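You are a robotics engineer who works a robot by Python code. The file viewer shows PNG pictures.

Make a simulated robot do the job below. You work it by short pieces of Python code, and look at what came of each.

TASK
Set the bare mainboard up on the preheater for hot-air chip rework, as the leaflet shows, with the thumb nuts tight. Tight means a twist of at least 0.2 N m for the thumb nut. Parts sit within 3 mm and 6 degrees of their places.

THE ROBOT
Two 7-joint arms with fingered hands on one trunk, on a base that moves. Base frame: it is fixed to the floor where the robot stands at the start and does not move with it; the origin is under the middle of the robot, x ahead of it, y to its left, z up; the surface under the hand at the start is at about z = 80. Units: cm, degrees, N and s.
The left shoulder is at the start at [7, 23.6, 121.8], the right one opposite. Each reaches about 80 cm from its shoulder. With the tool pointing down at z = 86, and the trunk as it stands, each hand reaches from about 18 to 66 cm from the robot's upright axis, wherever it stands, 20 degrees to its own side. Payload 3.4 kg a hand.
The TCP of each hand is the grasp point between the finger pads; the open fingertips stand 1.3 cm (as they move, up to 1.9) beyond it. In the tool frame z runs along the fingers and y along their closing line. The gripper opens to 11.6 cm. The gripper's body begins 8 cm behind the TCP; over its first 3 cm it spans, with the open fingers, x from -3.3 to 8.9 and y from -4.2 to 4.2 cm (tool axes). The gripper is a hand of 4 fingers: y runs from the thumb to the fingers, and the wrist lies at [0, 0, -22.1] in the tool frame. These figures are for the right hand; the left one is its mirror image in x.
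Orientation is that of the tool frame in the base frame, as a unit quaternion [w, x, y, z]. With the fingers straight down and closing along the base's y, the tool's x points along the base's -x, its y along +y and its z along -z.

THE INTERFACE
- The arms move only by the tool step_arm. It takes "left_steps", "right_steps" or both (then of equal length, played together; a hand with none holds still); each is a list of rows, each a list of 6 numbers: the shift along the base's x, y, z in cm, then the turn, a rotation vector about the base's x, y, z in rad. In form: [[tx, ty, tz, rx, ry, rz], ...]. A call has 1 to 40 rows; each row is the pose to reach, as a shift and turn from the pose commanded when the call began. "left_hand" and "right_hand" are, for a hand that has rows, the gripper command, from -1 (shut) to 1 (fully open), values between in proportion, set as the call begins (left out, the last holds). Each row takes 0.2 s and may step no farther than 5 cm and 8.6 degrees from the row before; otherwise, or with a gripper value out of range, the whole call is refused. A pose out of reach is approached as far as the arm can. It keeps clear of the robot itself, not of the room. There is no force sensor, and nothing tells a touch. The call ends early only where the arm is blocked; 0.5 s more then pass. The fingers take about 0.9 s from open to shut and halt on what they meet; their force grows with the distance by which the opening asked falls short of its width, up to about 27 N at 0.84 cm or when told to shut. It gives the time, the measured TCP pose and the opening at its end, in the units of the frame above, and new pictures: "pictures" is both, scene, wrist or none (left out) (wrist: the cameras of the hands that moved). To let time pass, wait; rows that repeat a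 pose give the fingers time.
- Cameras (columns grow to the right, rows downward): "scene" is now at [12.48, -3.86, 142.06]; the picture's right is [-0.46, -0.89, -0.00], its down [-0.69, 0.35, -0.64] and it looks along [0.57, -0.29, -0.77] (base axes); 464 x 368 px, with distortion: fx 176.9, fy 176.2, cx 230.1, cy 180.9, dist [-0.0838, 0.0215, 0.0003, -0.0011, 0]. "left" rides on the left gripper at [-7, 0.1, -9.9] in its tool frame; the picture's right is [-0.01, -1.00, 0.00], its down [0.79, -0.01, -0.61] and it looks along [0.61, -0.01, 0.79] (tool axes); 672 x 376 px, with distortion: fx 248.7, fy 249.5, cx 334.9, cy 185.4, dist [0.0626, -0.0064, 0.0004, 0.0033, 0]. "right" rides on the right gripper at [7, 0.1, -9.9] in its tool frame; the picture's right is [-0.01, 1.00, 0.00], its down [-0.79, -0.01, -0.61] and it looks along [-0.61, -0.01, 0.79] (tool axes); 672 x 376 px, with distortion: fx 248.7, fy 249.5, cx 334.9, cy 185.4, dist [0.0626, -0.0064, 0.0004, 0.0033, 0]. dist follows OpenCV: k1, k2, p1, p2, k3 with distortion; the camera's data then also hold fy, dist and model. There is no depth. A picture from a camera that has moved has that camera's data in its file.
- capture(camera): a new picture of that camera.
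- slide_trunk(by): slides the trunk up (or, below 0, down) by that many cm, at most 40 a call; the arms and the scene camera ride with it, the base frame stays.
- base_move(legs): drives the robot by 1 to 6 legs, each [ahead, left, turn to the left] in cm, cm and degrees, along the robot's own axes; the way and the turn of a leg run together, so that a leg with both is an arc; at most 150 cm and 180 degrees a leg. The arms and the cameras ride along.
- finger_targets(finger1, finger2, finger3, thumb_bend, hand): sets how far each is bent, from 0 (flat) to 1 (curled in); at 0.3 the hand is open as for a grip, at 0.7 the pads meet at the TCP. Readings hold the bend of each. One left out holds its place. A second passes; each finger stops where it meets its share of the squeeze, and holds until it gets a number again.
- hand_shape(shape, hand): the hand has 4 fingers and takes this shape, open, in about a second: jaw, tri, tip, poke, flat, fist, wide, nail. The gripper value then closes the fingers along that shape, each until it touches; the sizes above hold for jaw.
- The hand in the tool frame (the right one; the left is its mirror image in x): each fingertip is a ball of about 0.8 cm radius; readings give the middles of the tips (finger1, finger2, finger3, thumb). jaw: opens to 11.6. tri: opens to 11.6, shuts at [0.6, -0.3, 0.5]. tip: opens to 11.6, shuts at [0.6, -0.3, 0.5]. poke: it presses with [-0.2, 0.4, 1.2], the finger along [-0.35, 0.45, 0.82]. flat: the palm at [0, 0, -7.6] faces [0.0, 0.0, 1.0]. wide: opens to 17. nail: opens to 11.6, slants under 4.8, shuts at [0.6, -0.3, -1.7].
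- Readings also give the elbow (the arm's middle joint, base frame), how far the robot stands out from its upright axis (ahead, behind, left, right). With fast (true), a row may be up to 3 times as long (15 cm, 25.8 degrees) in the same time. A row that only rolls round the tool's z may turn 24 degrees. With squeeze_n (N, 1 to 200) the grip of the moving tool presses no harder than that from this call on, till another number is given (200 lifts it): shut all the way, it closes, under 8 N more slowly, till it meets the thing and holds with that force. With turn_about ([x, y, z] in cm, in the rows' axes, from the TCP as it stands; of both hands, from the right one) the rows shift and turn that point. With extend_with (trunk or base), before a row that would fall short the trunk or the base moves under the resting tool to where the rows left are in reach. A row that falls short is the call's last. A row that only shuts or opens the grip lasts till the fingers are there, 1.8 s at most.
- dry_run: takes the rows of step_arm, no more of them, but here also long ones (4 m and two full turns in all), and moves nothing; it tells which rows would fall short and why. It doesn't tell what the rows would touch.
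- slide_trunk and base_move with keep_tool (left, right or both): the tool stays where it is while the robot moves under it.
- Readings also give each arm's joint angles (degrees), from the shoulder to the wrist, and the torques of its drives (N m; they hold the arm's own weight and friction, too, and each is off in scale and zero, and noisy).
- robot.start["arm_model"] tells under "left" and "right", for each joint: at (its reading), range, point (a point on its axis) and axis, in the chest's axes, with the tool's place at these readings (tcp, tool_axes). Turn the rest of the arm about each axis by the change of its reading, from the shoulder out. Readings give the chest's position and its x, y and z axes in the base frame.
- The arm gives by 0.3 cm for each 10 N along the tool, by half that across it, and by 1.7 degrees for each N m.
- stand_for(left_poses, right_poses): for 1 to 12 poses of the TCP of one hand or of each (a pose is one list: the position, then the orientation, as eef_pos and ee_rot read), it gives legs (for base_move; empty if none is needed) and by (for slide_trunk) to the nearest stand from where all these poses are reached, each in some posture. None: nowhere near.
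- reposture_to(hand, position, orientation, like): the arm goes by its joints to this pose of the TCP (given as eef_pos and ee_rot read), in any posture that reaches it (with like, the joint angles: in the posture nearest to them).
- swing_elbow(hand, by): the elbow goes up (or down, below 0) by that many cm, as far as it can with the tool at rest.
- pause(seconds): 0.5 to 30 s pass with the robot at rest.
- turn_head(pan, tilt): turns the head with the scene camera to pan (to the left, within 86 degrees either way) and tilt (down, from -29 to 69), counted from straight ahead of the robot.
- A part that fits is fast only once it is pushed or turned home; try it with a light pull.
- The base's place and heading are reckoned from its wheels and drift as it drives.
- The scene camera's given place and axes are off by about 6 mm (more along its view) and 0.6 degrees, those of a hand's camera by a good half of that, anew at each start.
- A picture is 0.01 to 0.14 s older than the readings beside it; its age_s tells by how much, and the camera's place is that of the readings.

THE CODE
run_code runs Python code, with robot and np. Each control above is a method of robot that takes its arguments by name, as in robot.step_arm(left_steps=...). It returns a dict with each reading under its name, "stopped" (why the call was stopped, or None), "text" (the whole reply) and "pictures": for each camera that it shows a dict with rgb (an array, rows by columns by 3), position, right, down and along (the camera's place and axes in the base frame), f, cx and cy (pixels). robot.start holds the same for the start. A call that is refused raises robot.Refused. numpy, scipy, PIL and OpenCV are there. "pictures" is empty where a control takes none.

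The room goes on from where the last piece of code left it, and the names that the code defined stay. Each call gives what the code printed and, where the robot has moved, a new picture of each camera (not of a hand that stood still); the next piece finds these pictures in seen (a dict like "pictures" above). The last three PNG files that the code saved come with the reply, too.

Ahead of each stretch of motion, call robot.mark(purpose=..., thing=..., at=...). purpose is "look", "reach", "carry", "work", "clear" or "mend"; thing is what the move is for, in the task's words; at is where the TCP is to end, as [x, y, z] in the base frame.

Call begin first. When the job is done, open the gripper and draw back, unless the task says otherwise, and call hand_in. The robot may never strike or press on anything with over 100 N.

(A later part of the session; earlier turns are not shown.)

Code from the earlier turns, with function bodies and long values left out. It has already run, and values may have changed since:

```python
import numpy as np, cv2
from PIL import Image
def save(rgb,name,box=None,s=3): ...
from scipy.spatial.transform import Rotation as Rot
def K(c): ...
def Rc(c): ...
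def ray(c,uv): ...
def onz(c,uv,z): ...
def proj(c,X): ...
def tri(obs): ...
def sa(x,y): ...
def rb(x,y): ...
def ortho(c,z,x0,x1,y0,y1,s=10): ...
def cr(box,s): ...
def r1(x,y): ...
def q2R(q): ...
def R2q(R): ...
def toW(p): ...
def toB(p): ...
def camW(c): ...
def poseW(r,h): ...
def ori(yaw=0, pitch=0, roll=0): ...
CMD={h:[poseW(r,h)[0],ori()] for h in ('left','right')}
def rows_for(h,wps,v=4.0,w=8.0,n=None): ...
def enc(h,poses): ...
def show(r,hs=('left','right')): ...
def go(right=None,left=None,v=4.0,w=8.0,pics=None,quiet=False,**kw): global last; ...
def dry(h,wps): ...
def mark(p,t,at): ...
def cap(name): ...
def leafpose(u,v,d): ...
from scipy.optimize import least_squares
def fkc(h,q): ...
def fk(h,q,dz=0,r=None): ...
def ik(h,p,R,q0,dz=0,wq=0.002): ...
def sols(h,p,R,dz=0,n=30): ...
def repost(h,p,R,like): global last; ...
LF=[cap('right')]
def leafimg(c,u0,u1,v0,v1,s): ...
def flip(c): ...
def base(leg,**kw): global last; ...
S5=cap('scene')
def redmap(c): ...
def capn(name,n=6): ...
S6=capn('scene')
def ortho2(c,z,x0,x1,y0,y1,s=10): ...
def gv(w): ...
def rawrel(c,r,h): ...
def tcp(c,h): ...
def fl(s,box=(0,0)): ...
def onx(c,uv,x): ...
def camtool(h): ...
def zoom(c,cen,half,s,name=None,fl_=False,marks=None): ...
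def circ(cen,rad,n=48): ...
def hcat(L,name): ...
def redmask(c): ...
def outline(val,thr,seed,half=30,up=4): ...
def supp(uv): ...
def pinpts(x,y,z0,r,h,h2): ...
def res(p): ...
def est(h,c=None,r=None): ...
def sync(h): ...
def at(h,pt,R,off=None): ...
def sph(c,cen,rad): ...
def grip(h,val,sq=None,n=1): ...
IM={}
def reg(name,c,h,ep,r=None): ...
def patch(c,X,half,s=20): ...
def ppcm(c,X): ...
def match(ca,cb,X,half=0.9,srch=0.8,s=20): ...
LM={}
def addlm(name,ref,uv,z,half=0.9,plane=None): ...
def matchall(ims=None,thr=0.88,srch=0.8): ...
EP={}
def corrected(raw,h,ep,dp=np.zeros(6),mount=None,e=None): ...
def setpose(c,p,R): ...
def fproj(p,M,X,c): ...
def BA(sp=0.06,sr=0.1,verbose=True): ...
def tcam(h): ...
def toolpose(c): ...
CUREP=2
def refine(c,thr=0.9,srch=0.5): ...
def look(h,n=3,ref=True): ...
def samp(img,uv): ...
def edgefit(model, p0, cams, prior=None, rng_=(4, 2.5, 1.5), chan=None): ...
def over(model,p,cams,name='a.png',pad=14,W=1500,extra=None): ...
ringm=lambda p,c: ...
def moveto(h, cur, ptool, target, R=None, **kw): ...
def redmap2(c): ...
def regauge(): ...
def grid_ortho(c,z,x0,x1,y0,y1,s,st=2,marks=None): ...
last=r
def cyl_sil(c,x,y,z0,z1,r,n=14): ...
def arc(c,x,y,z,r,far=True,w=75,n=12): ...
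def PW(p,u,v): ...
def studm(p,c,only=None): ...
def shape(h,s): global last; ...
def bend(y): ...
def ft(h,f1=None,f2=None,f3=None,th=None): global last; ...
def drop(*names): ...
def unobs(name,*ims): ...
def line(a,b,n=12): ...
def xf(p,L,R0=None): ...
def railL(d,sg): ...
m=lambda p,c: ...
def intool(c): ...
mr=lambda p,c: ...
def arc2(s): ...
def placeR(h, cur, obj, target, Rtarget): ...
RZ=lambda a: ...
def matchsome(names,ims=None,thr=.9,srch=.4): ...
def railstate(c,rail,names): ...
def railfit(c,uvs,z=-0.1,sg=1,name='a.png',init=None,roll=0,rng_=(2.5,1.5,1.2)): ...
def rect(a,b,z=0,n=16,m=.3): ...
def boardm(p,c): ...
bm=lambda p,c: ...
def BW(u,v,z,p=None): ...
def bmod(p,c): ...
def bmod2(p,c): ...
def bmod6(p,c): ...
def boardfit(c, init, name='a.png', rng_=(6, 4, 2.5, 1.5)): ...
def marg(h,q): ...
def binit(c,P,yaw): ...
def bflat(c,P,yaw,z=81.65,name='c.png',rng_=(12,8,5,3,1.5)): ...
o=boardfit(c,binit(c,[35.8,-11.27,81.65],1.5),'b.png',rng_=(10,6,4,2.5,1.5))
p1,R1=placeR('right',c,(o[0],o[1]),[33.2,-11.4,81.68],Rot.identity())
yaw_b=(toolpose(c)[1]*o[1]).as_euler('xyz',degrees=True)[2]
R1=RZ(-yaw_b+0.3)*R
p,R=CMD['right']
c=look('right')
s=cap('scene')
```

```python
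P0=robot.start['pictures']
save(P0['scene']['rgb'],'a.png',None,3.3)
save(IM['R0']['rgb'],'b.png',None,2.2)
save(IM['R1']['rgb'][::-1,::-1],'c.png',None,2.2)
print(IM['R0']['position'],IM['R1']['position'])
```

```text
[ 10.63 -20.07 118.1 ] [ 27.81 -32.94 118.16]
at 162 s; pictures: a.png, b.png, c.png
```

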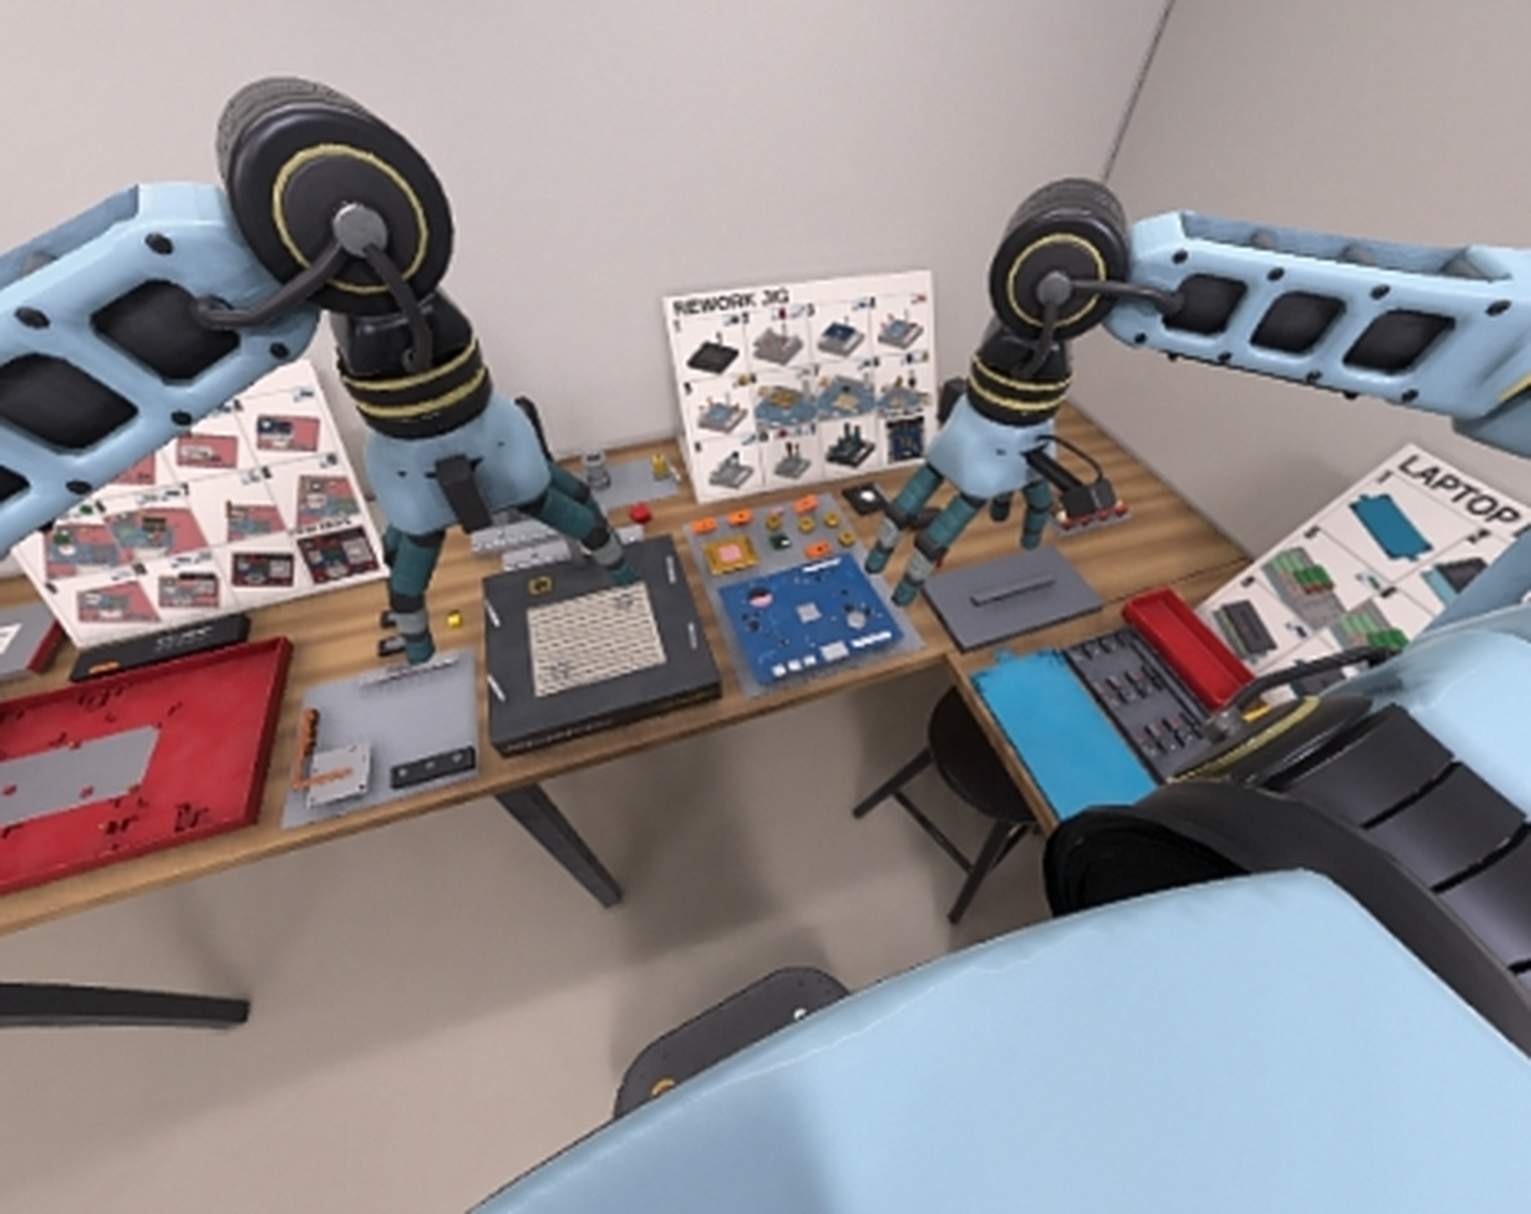

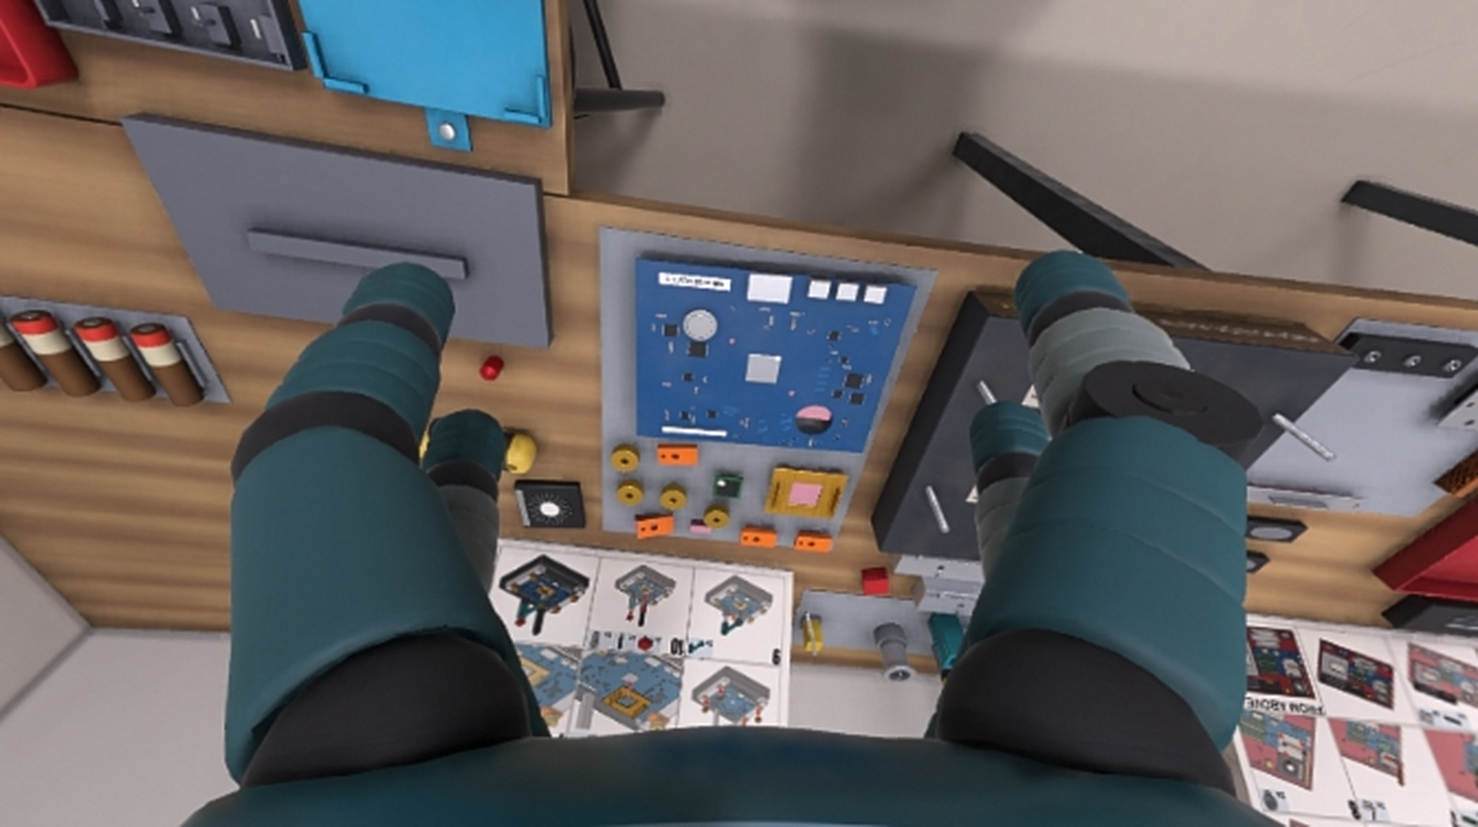

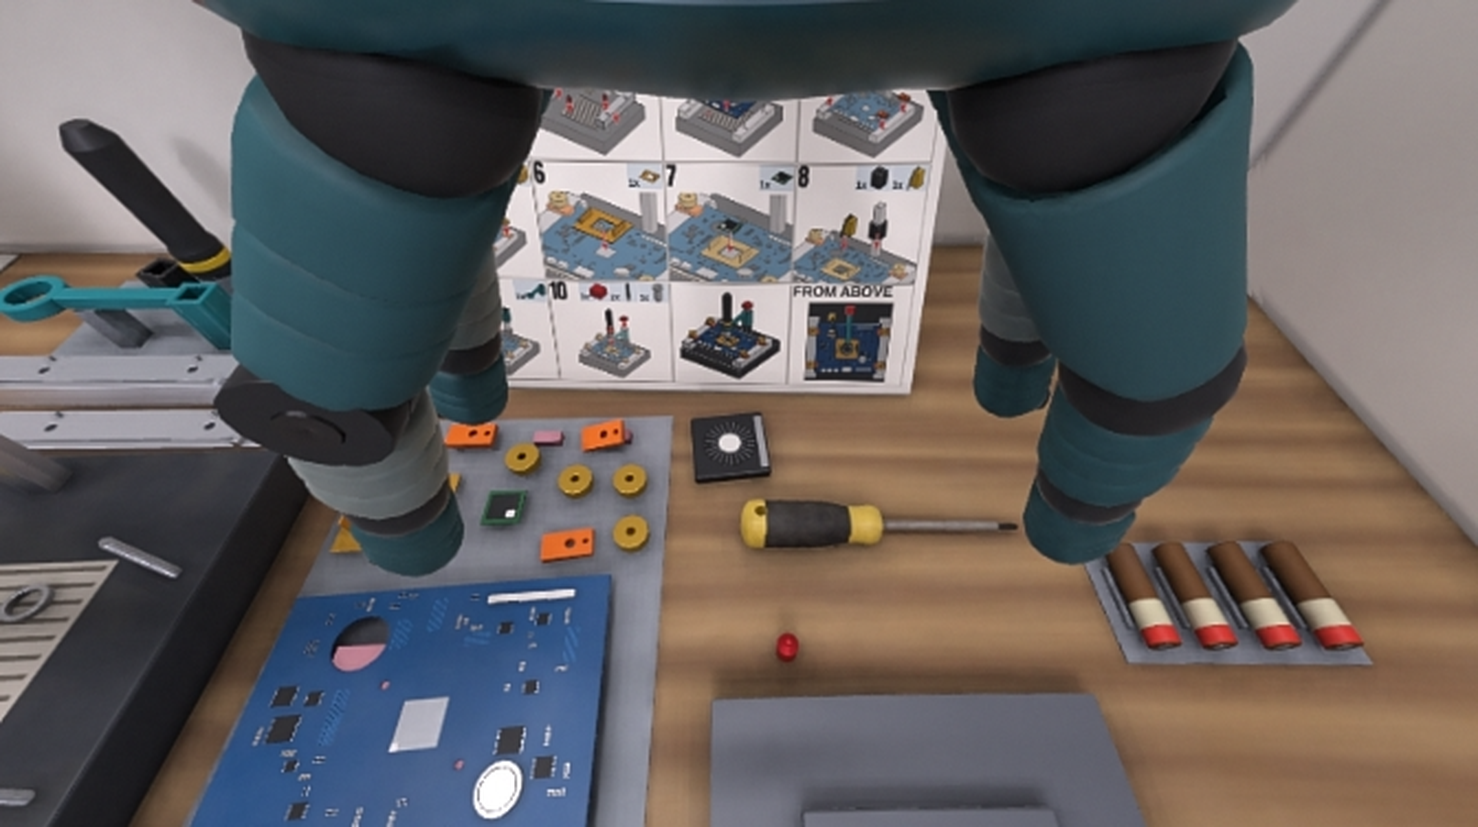

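```python
hcat([np.array(Image.fromarray(S6['rgb']).resize((928,736),Image.LANCZOS)),np.array(Image.fromarray(S5['rgb']).resize((928,736),Image.LANCZOS))],'a.png')
save(IM['L_7']['rgb'][::-1,::-1],'b.png',None,2.2)
save(IM['R_5']['rgb'][::-1,::-1],'c.png',None,2.2)
```

```text
at 162 s; pictures: a.png, b.png, c.png
```

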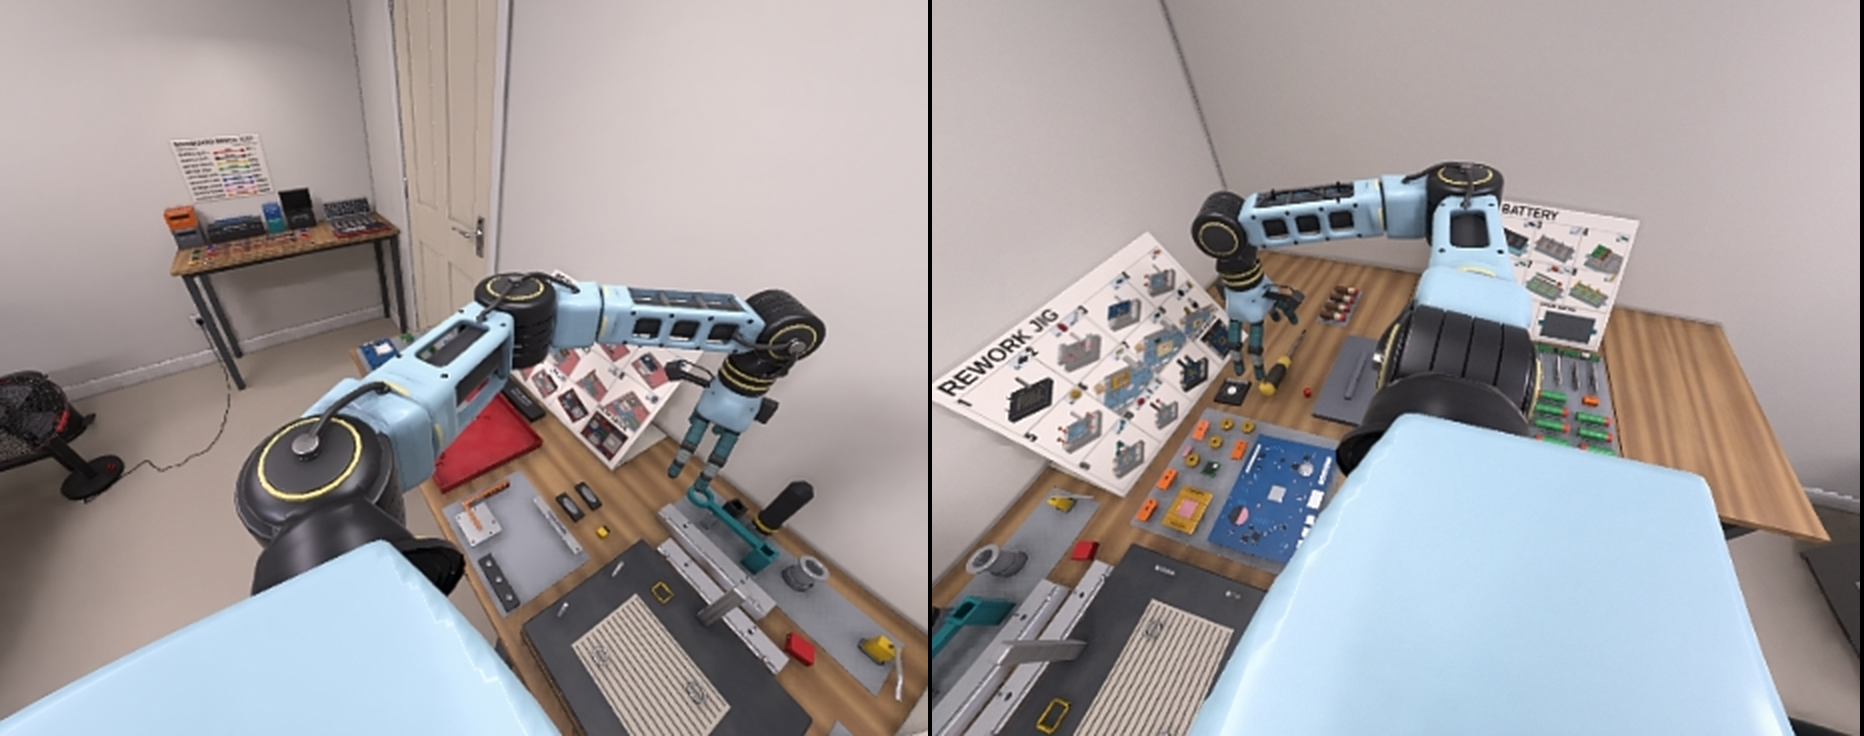

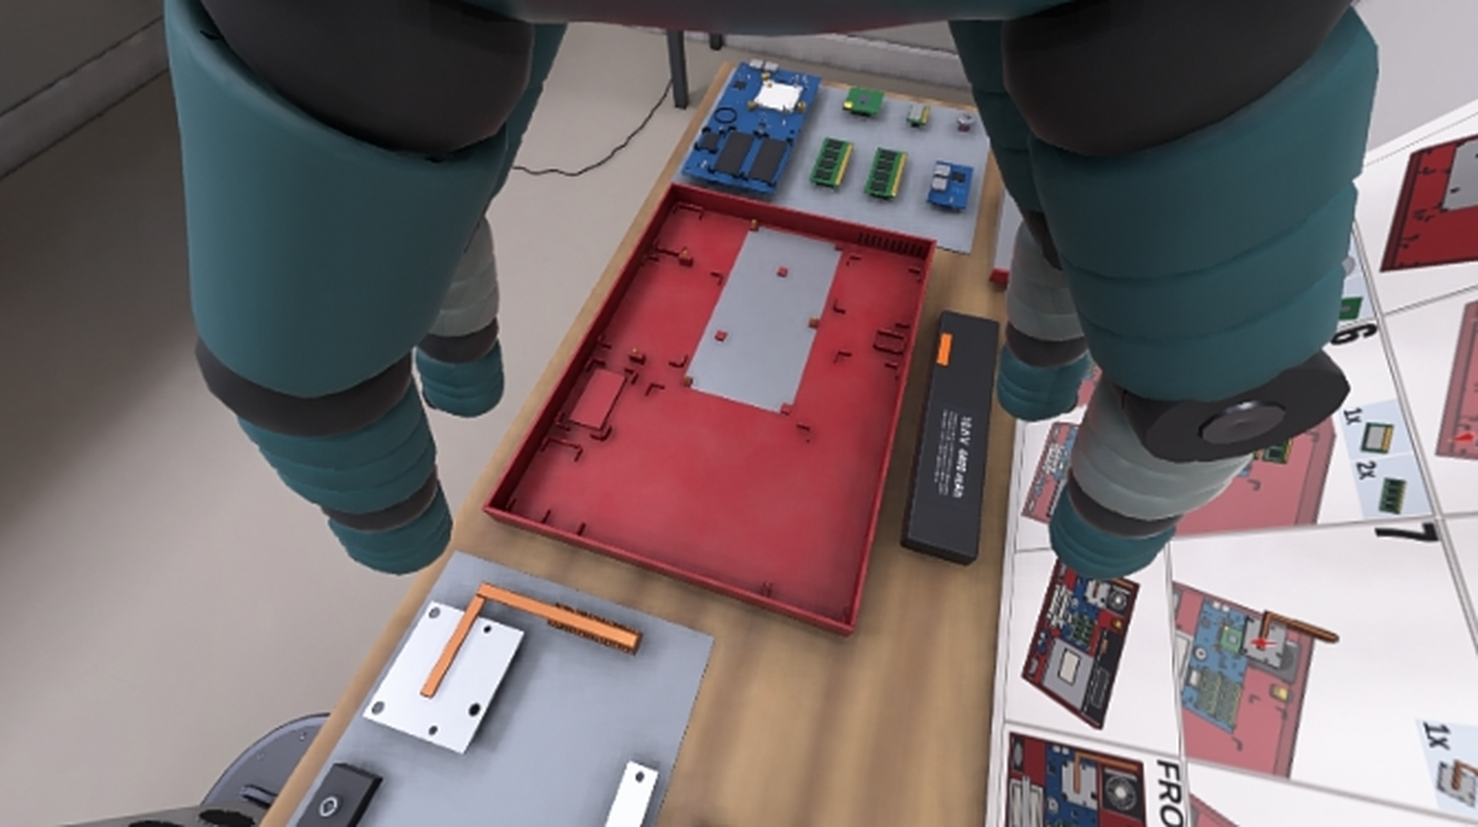

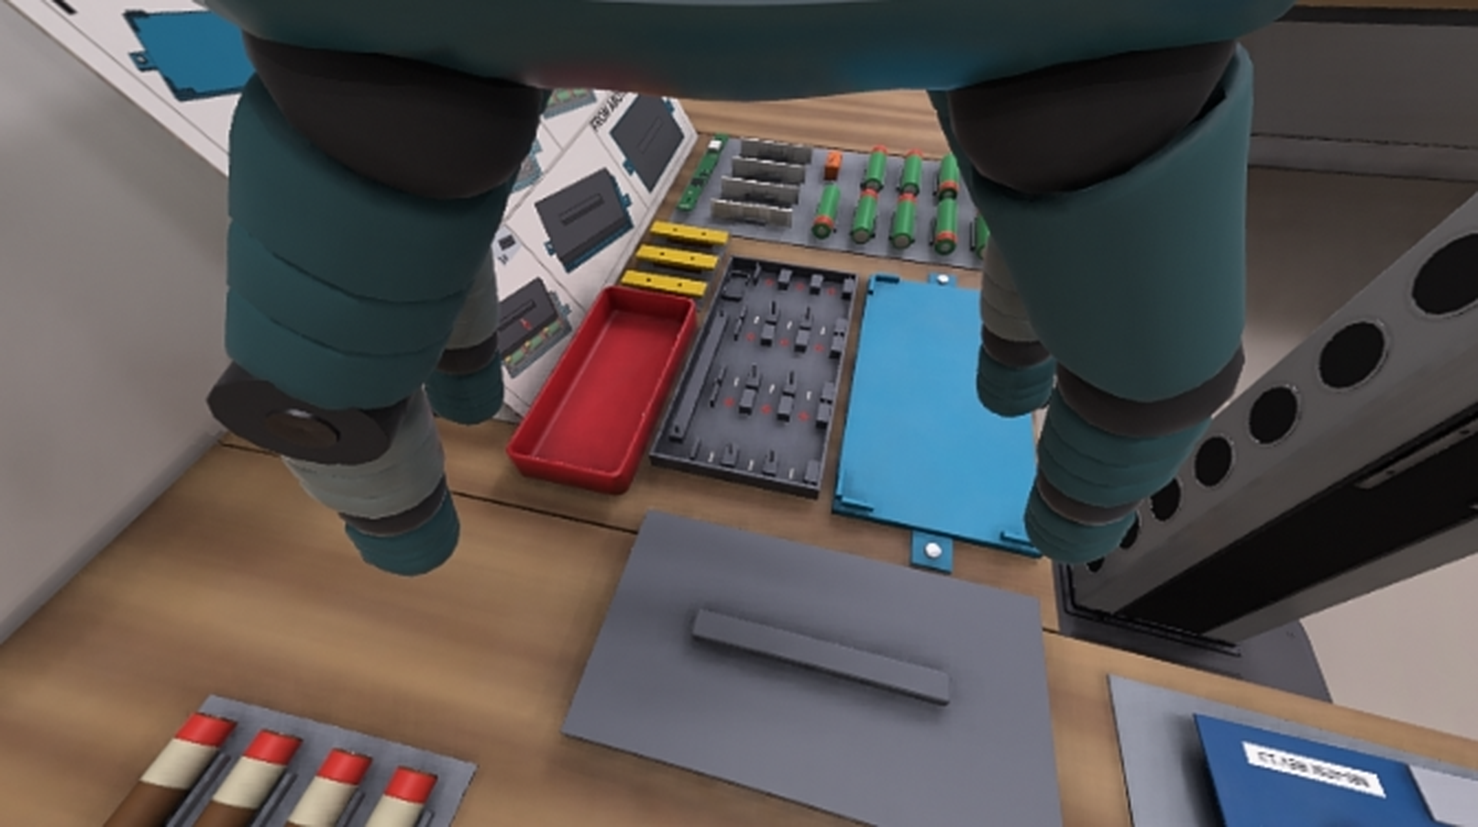

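```python
save(IM['L_10']['rgb'][::-1,::-1],'a.png',None,2.2)
save(IM['L_19']['rgb'][::-1,::-1],'b.png',None,2.2)
save(IM['R_4']['rgb'][::-1,::-1],'c.png',None,2.2)
```

```text
at 162 s; pictures: a.png, b.png, c.png
```

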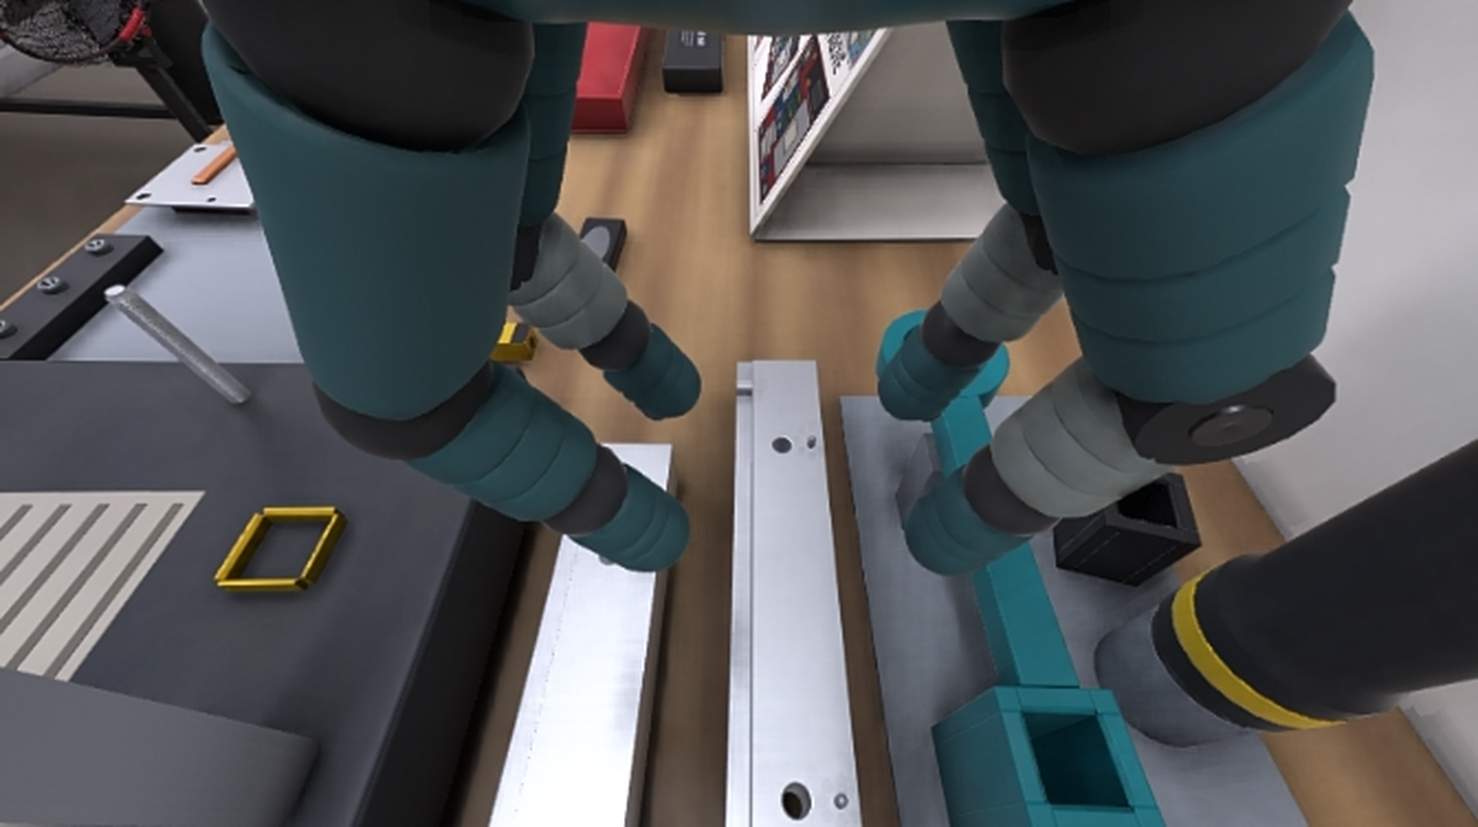

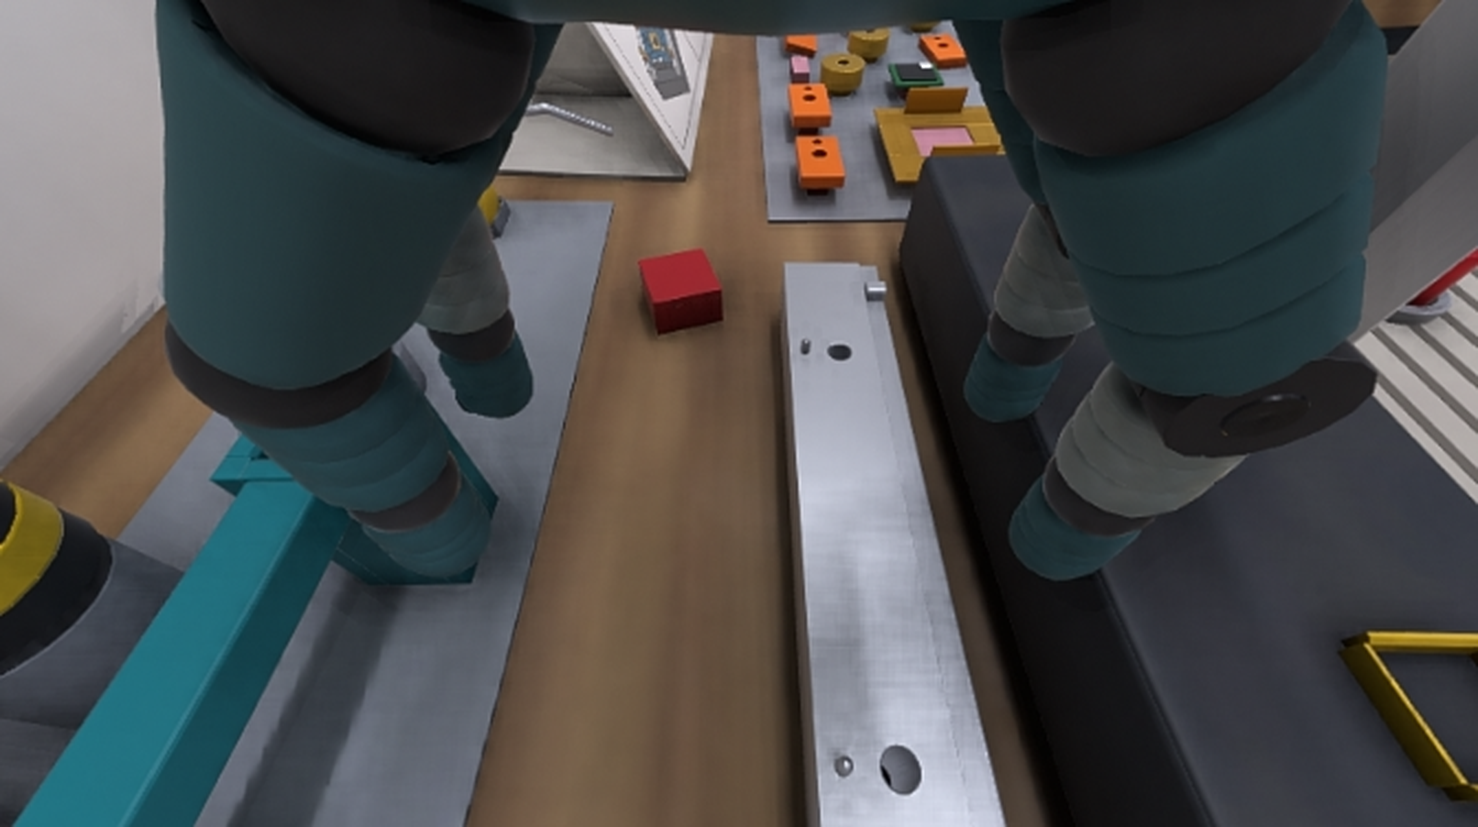

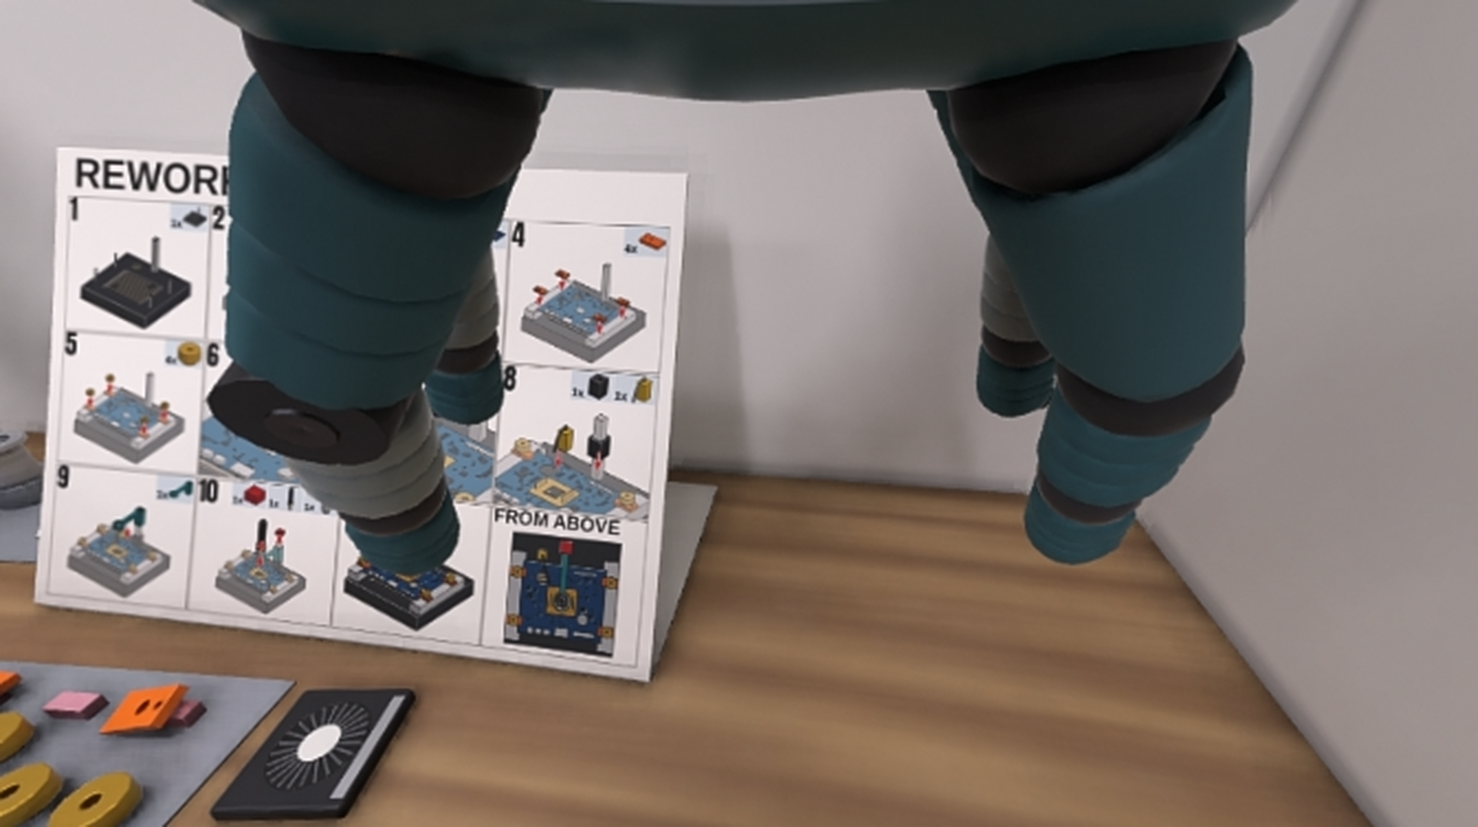

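```python
def newepoch(hs=('left','right'),srch=1.2,inc=True):
    global CUREP
    if inc: EP[CUREP+1]=EP.get(CUREP,np.zeros(6)).copy(); CUREP+=1
    cs=[look(h,ref=False) for h in hs]
    for sr_,skip in ((srch,True),(0.4,False)):
        OB=[]
        for c in cs:
            ob=[]
            for n,l in LM.items():
                if not l['act'] or len(l['obs'])<2 or (skip and n[:2] in('gL','gR')) or n in('ringB','ringF'): continue
                m=match(IM[l['ref']],c,onz(IM[l['ref']],l['uv'],l['X'][2])[0],l['half'],sr_)
                if m and m[1]>0.88: ob.append((n,m[0]))
            if ob: OB.append((c,np.array([LM[n]['X'] for n,_ in ob]),np.array([u for _,u in ob]),[n for n,_ in ob]))
        def fun(e):
            out=[]
            for c,X,U,_ in OB:
                p,R=corrected(c['raw'],c['h'],CUREP,np.zeros(6),None,e); d=(fproj(p,R.as_matrix(),X,c)-U)/0.7; n=np.linalg.norm(d,axis=1)[:,None]+1e-9
                out.append((d*np.sqrt(4*np.log1p(n*n/4))/n).ravel())
            return np.r_[np.concatenate(out),e/np.array([.8,.8,.04,.05,.05,.8])]
        s=least_squares(fun,EP[CUREP]); EP[CUREP]=s.x
        for c in cs: setpose(c,*corrected(c['raw'],c['h'],CUREP))
        print(s.x,[(c['name'],len(N),np.median(np.linalg.norm(proj(c,X)-U,axis=1)).round(2)) for c,X,U,N in OB])
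    return cs
cs=newepoch()
```

```text
L_57 tcp [30.37 23.06 98.86] -cmd [-0.07 -0.41 -0.14] [-0.13 -0.01 -0.27] fit None
R_58 tcp [ 24.48 -18.68  85.14] -cmd [-0.21 -0.45  0.12] [-0.16  0.02 -0.26] fit None
[-0.06  0.09 -0.04  0.02  0.01  0.08] [('L_57', 8, np.float64(0.49))]
[-0.04  0.06 -0.07  0.01  0.    0.09] [('L_57', 30, np.float64(0.28))]
at 162 s; pictures: none, as the robot has not moved
```

```python
RL=ori(90.3,0,6); RR=ori(-89.7,0,10)
wl=[([38.5,-3,94],RL),([40.3,-8.0,86.0],RL,3)]
wr=[([25.45,-15.0,82.0],RR,1.5)]
dry('left',wl); dry('right',wr)
mark('reach','mainboard',[40.3,-8.2,86])
go(left=wl,right=wr,left_hand=gv(3.0))
cL=look('left'); cR=look('right')
print(last['left_fingertips'],last['right_fingertips'])
save(flip(cL),'a.png',None,2.2); save(flip(cR),'b.png',None,2.2)
```

```text
every row is in reach
left fingertips at the last pose, as now bent (base frame): [[52.3, -23.0, 85.9], [51.7, -26.8, 85.9], [64.7, -28.9, 84.6], [65.3, -25.1, 84.5]]
every row is in reach
right fingertips at the last pose, as now bent (base frame): [[51.8, -29.9, 84.7], [51.4, -33.6, 84.8], [41.0, -32.0, 81.2], [41.5, -28.3, 81.2]]
right pos [ 25.15 -15.43  82.16] err [-0.3  -0.43  0.16] rot err [ 0.13  0.09 -0.22] w 9.36 bend [0.01, 0.0, 0.65, 0.65] J [46.4, 52.8, -91.3, 134.2, 35.8, -82.3, 85.4]
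left pos [40.12 -8.52 85.78] err [-0.18 -0.52 -0.22] rot err [-0.14  0.01 -0.13] w 3.06 bend [0.59, 0.6, 0.59, 0.59] J [69.5, -2.4, -89.7, 63.3, -103.5, 84.0, 66.7]
L_59 tcp [40.24 -8.56 85.57] -cmd [-0.06 -0.56 -0.43] [-0.12  0.03 -0.  ] fit (1, 1.13, array([ 0.04, -0.03,  0.05, -0.06, -0.03,  0.03]))
R_60 tcp [ 25.09 -15.39  82.17] -cmd [-0.36 -0.39  0.17] [ 0.27  0.24 -0.39] fit (2, 0.12, array([-0.02, -0.02, -0.01,  0.01,  0.03, -0.04]))
[[-1.91, 2.34, 0.35], [1.93, 2.35, 0.53], [1.93, -2.29, 0.47], [-1.91, -2.31, 0.39]] [[1.92, 9.24, -1.15], [-1.92, 9.38, -1.19], [-1.87, -1.63, 0.47], [1.87, -1.65, 0.47]]
at 165 s; pictures: scene, right, left, a.png, b.png
```

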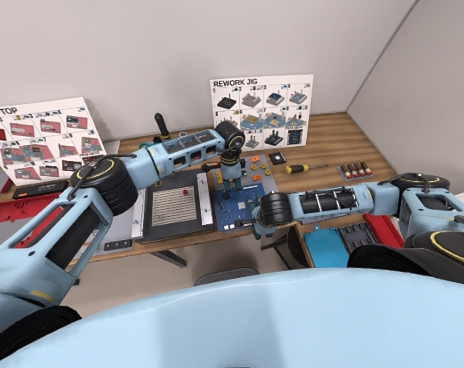

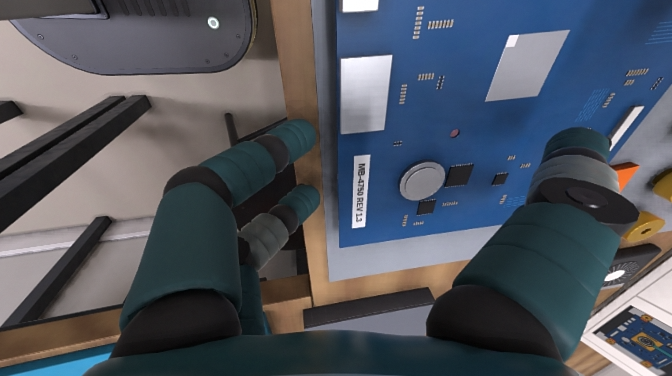

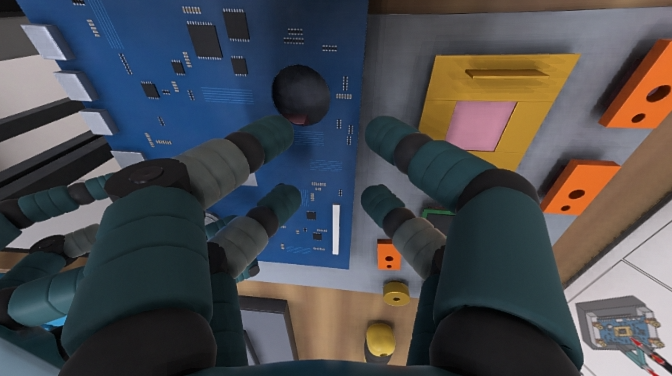

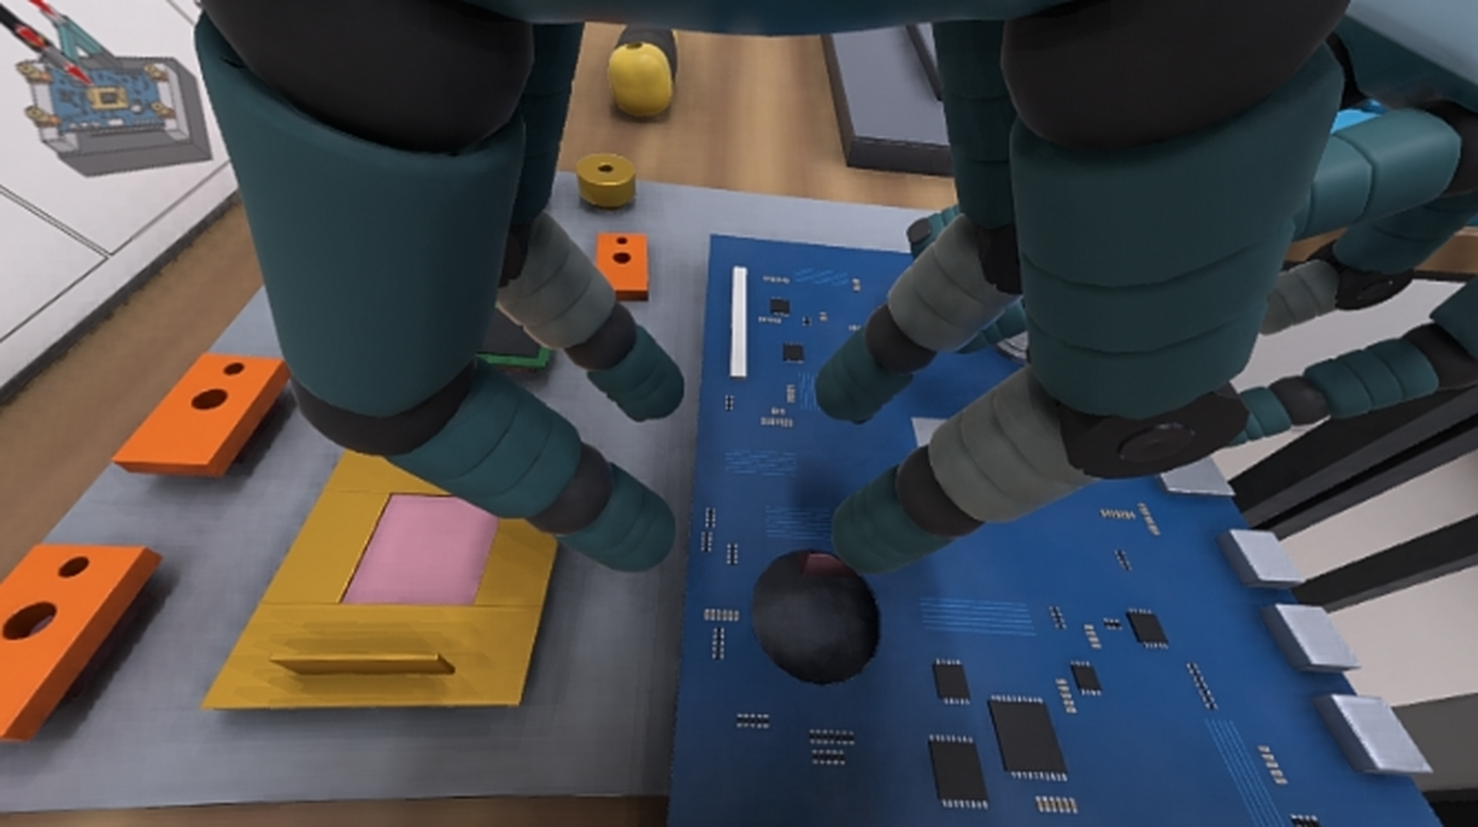

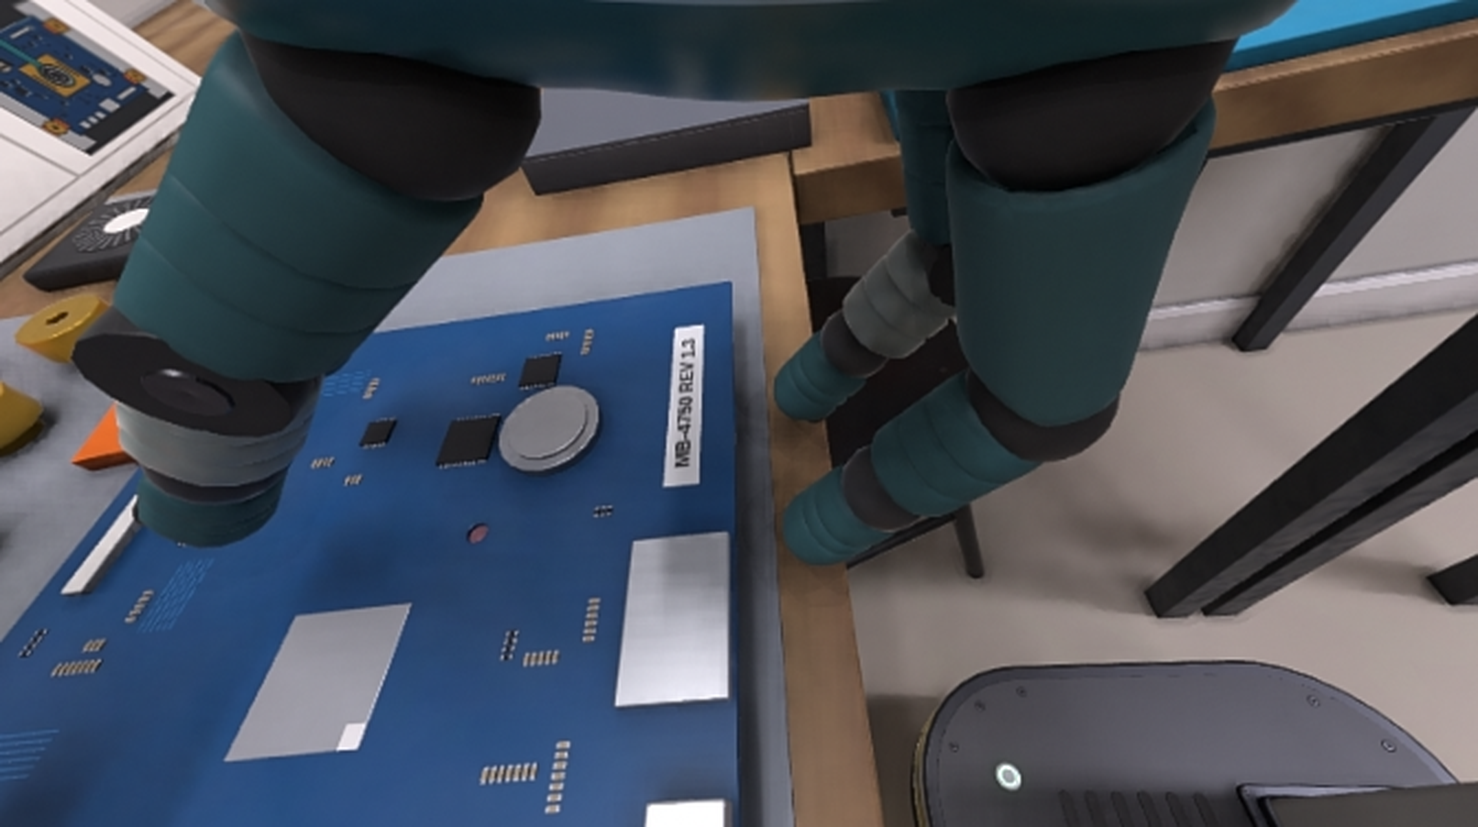

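```python
mark('look','support pin',[40.3,-8.2,86])
last=robot.turn_head(pan=62,tilt=36); SA=capn('scene',6)
last=robot.turn_head(pan=-84,tilt=42); SB=capn('scene',6)
save(SA['rgb'],'a.png',None,3.3); save(SB['rgb'],'b.png',None,3.3)
```

```text
at 170 s; pictures: scene, a.png, b.png
```

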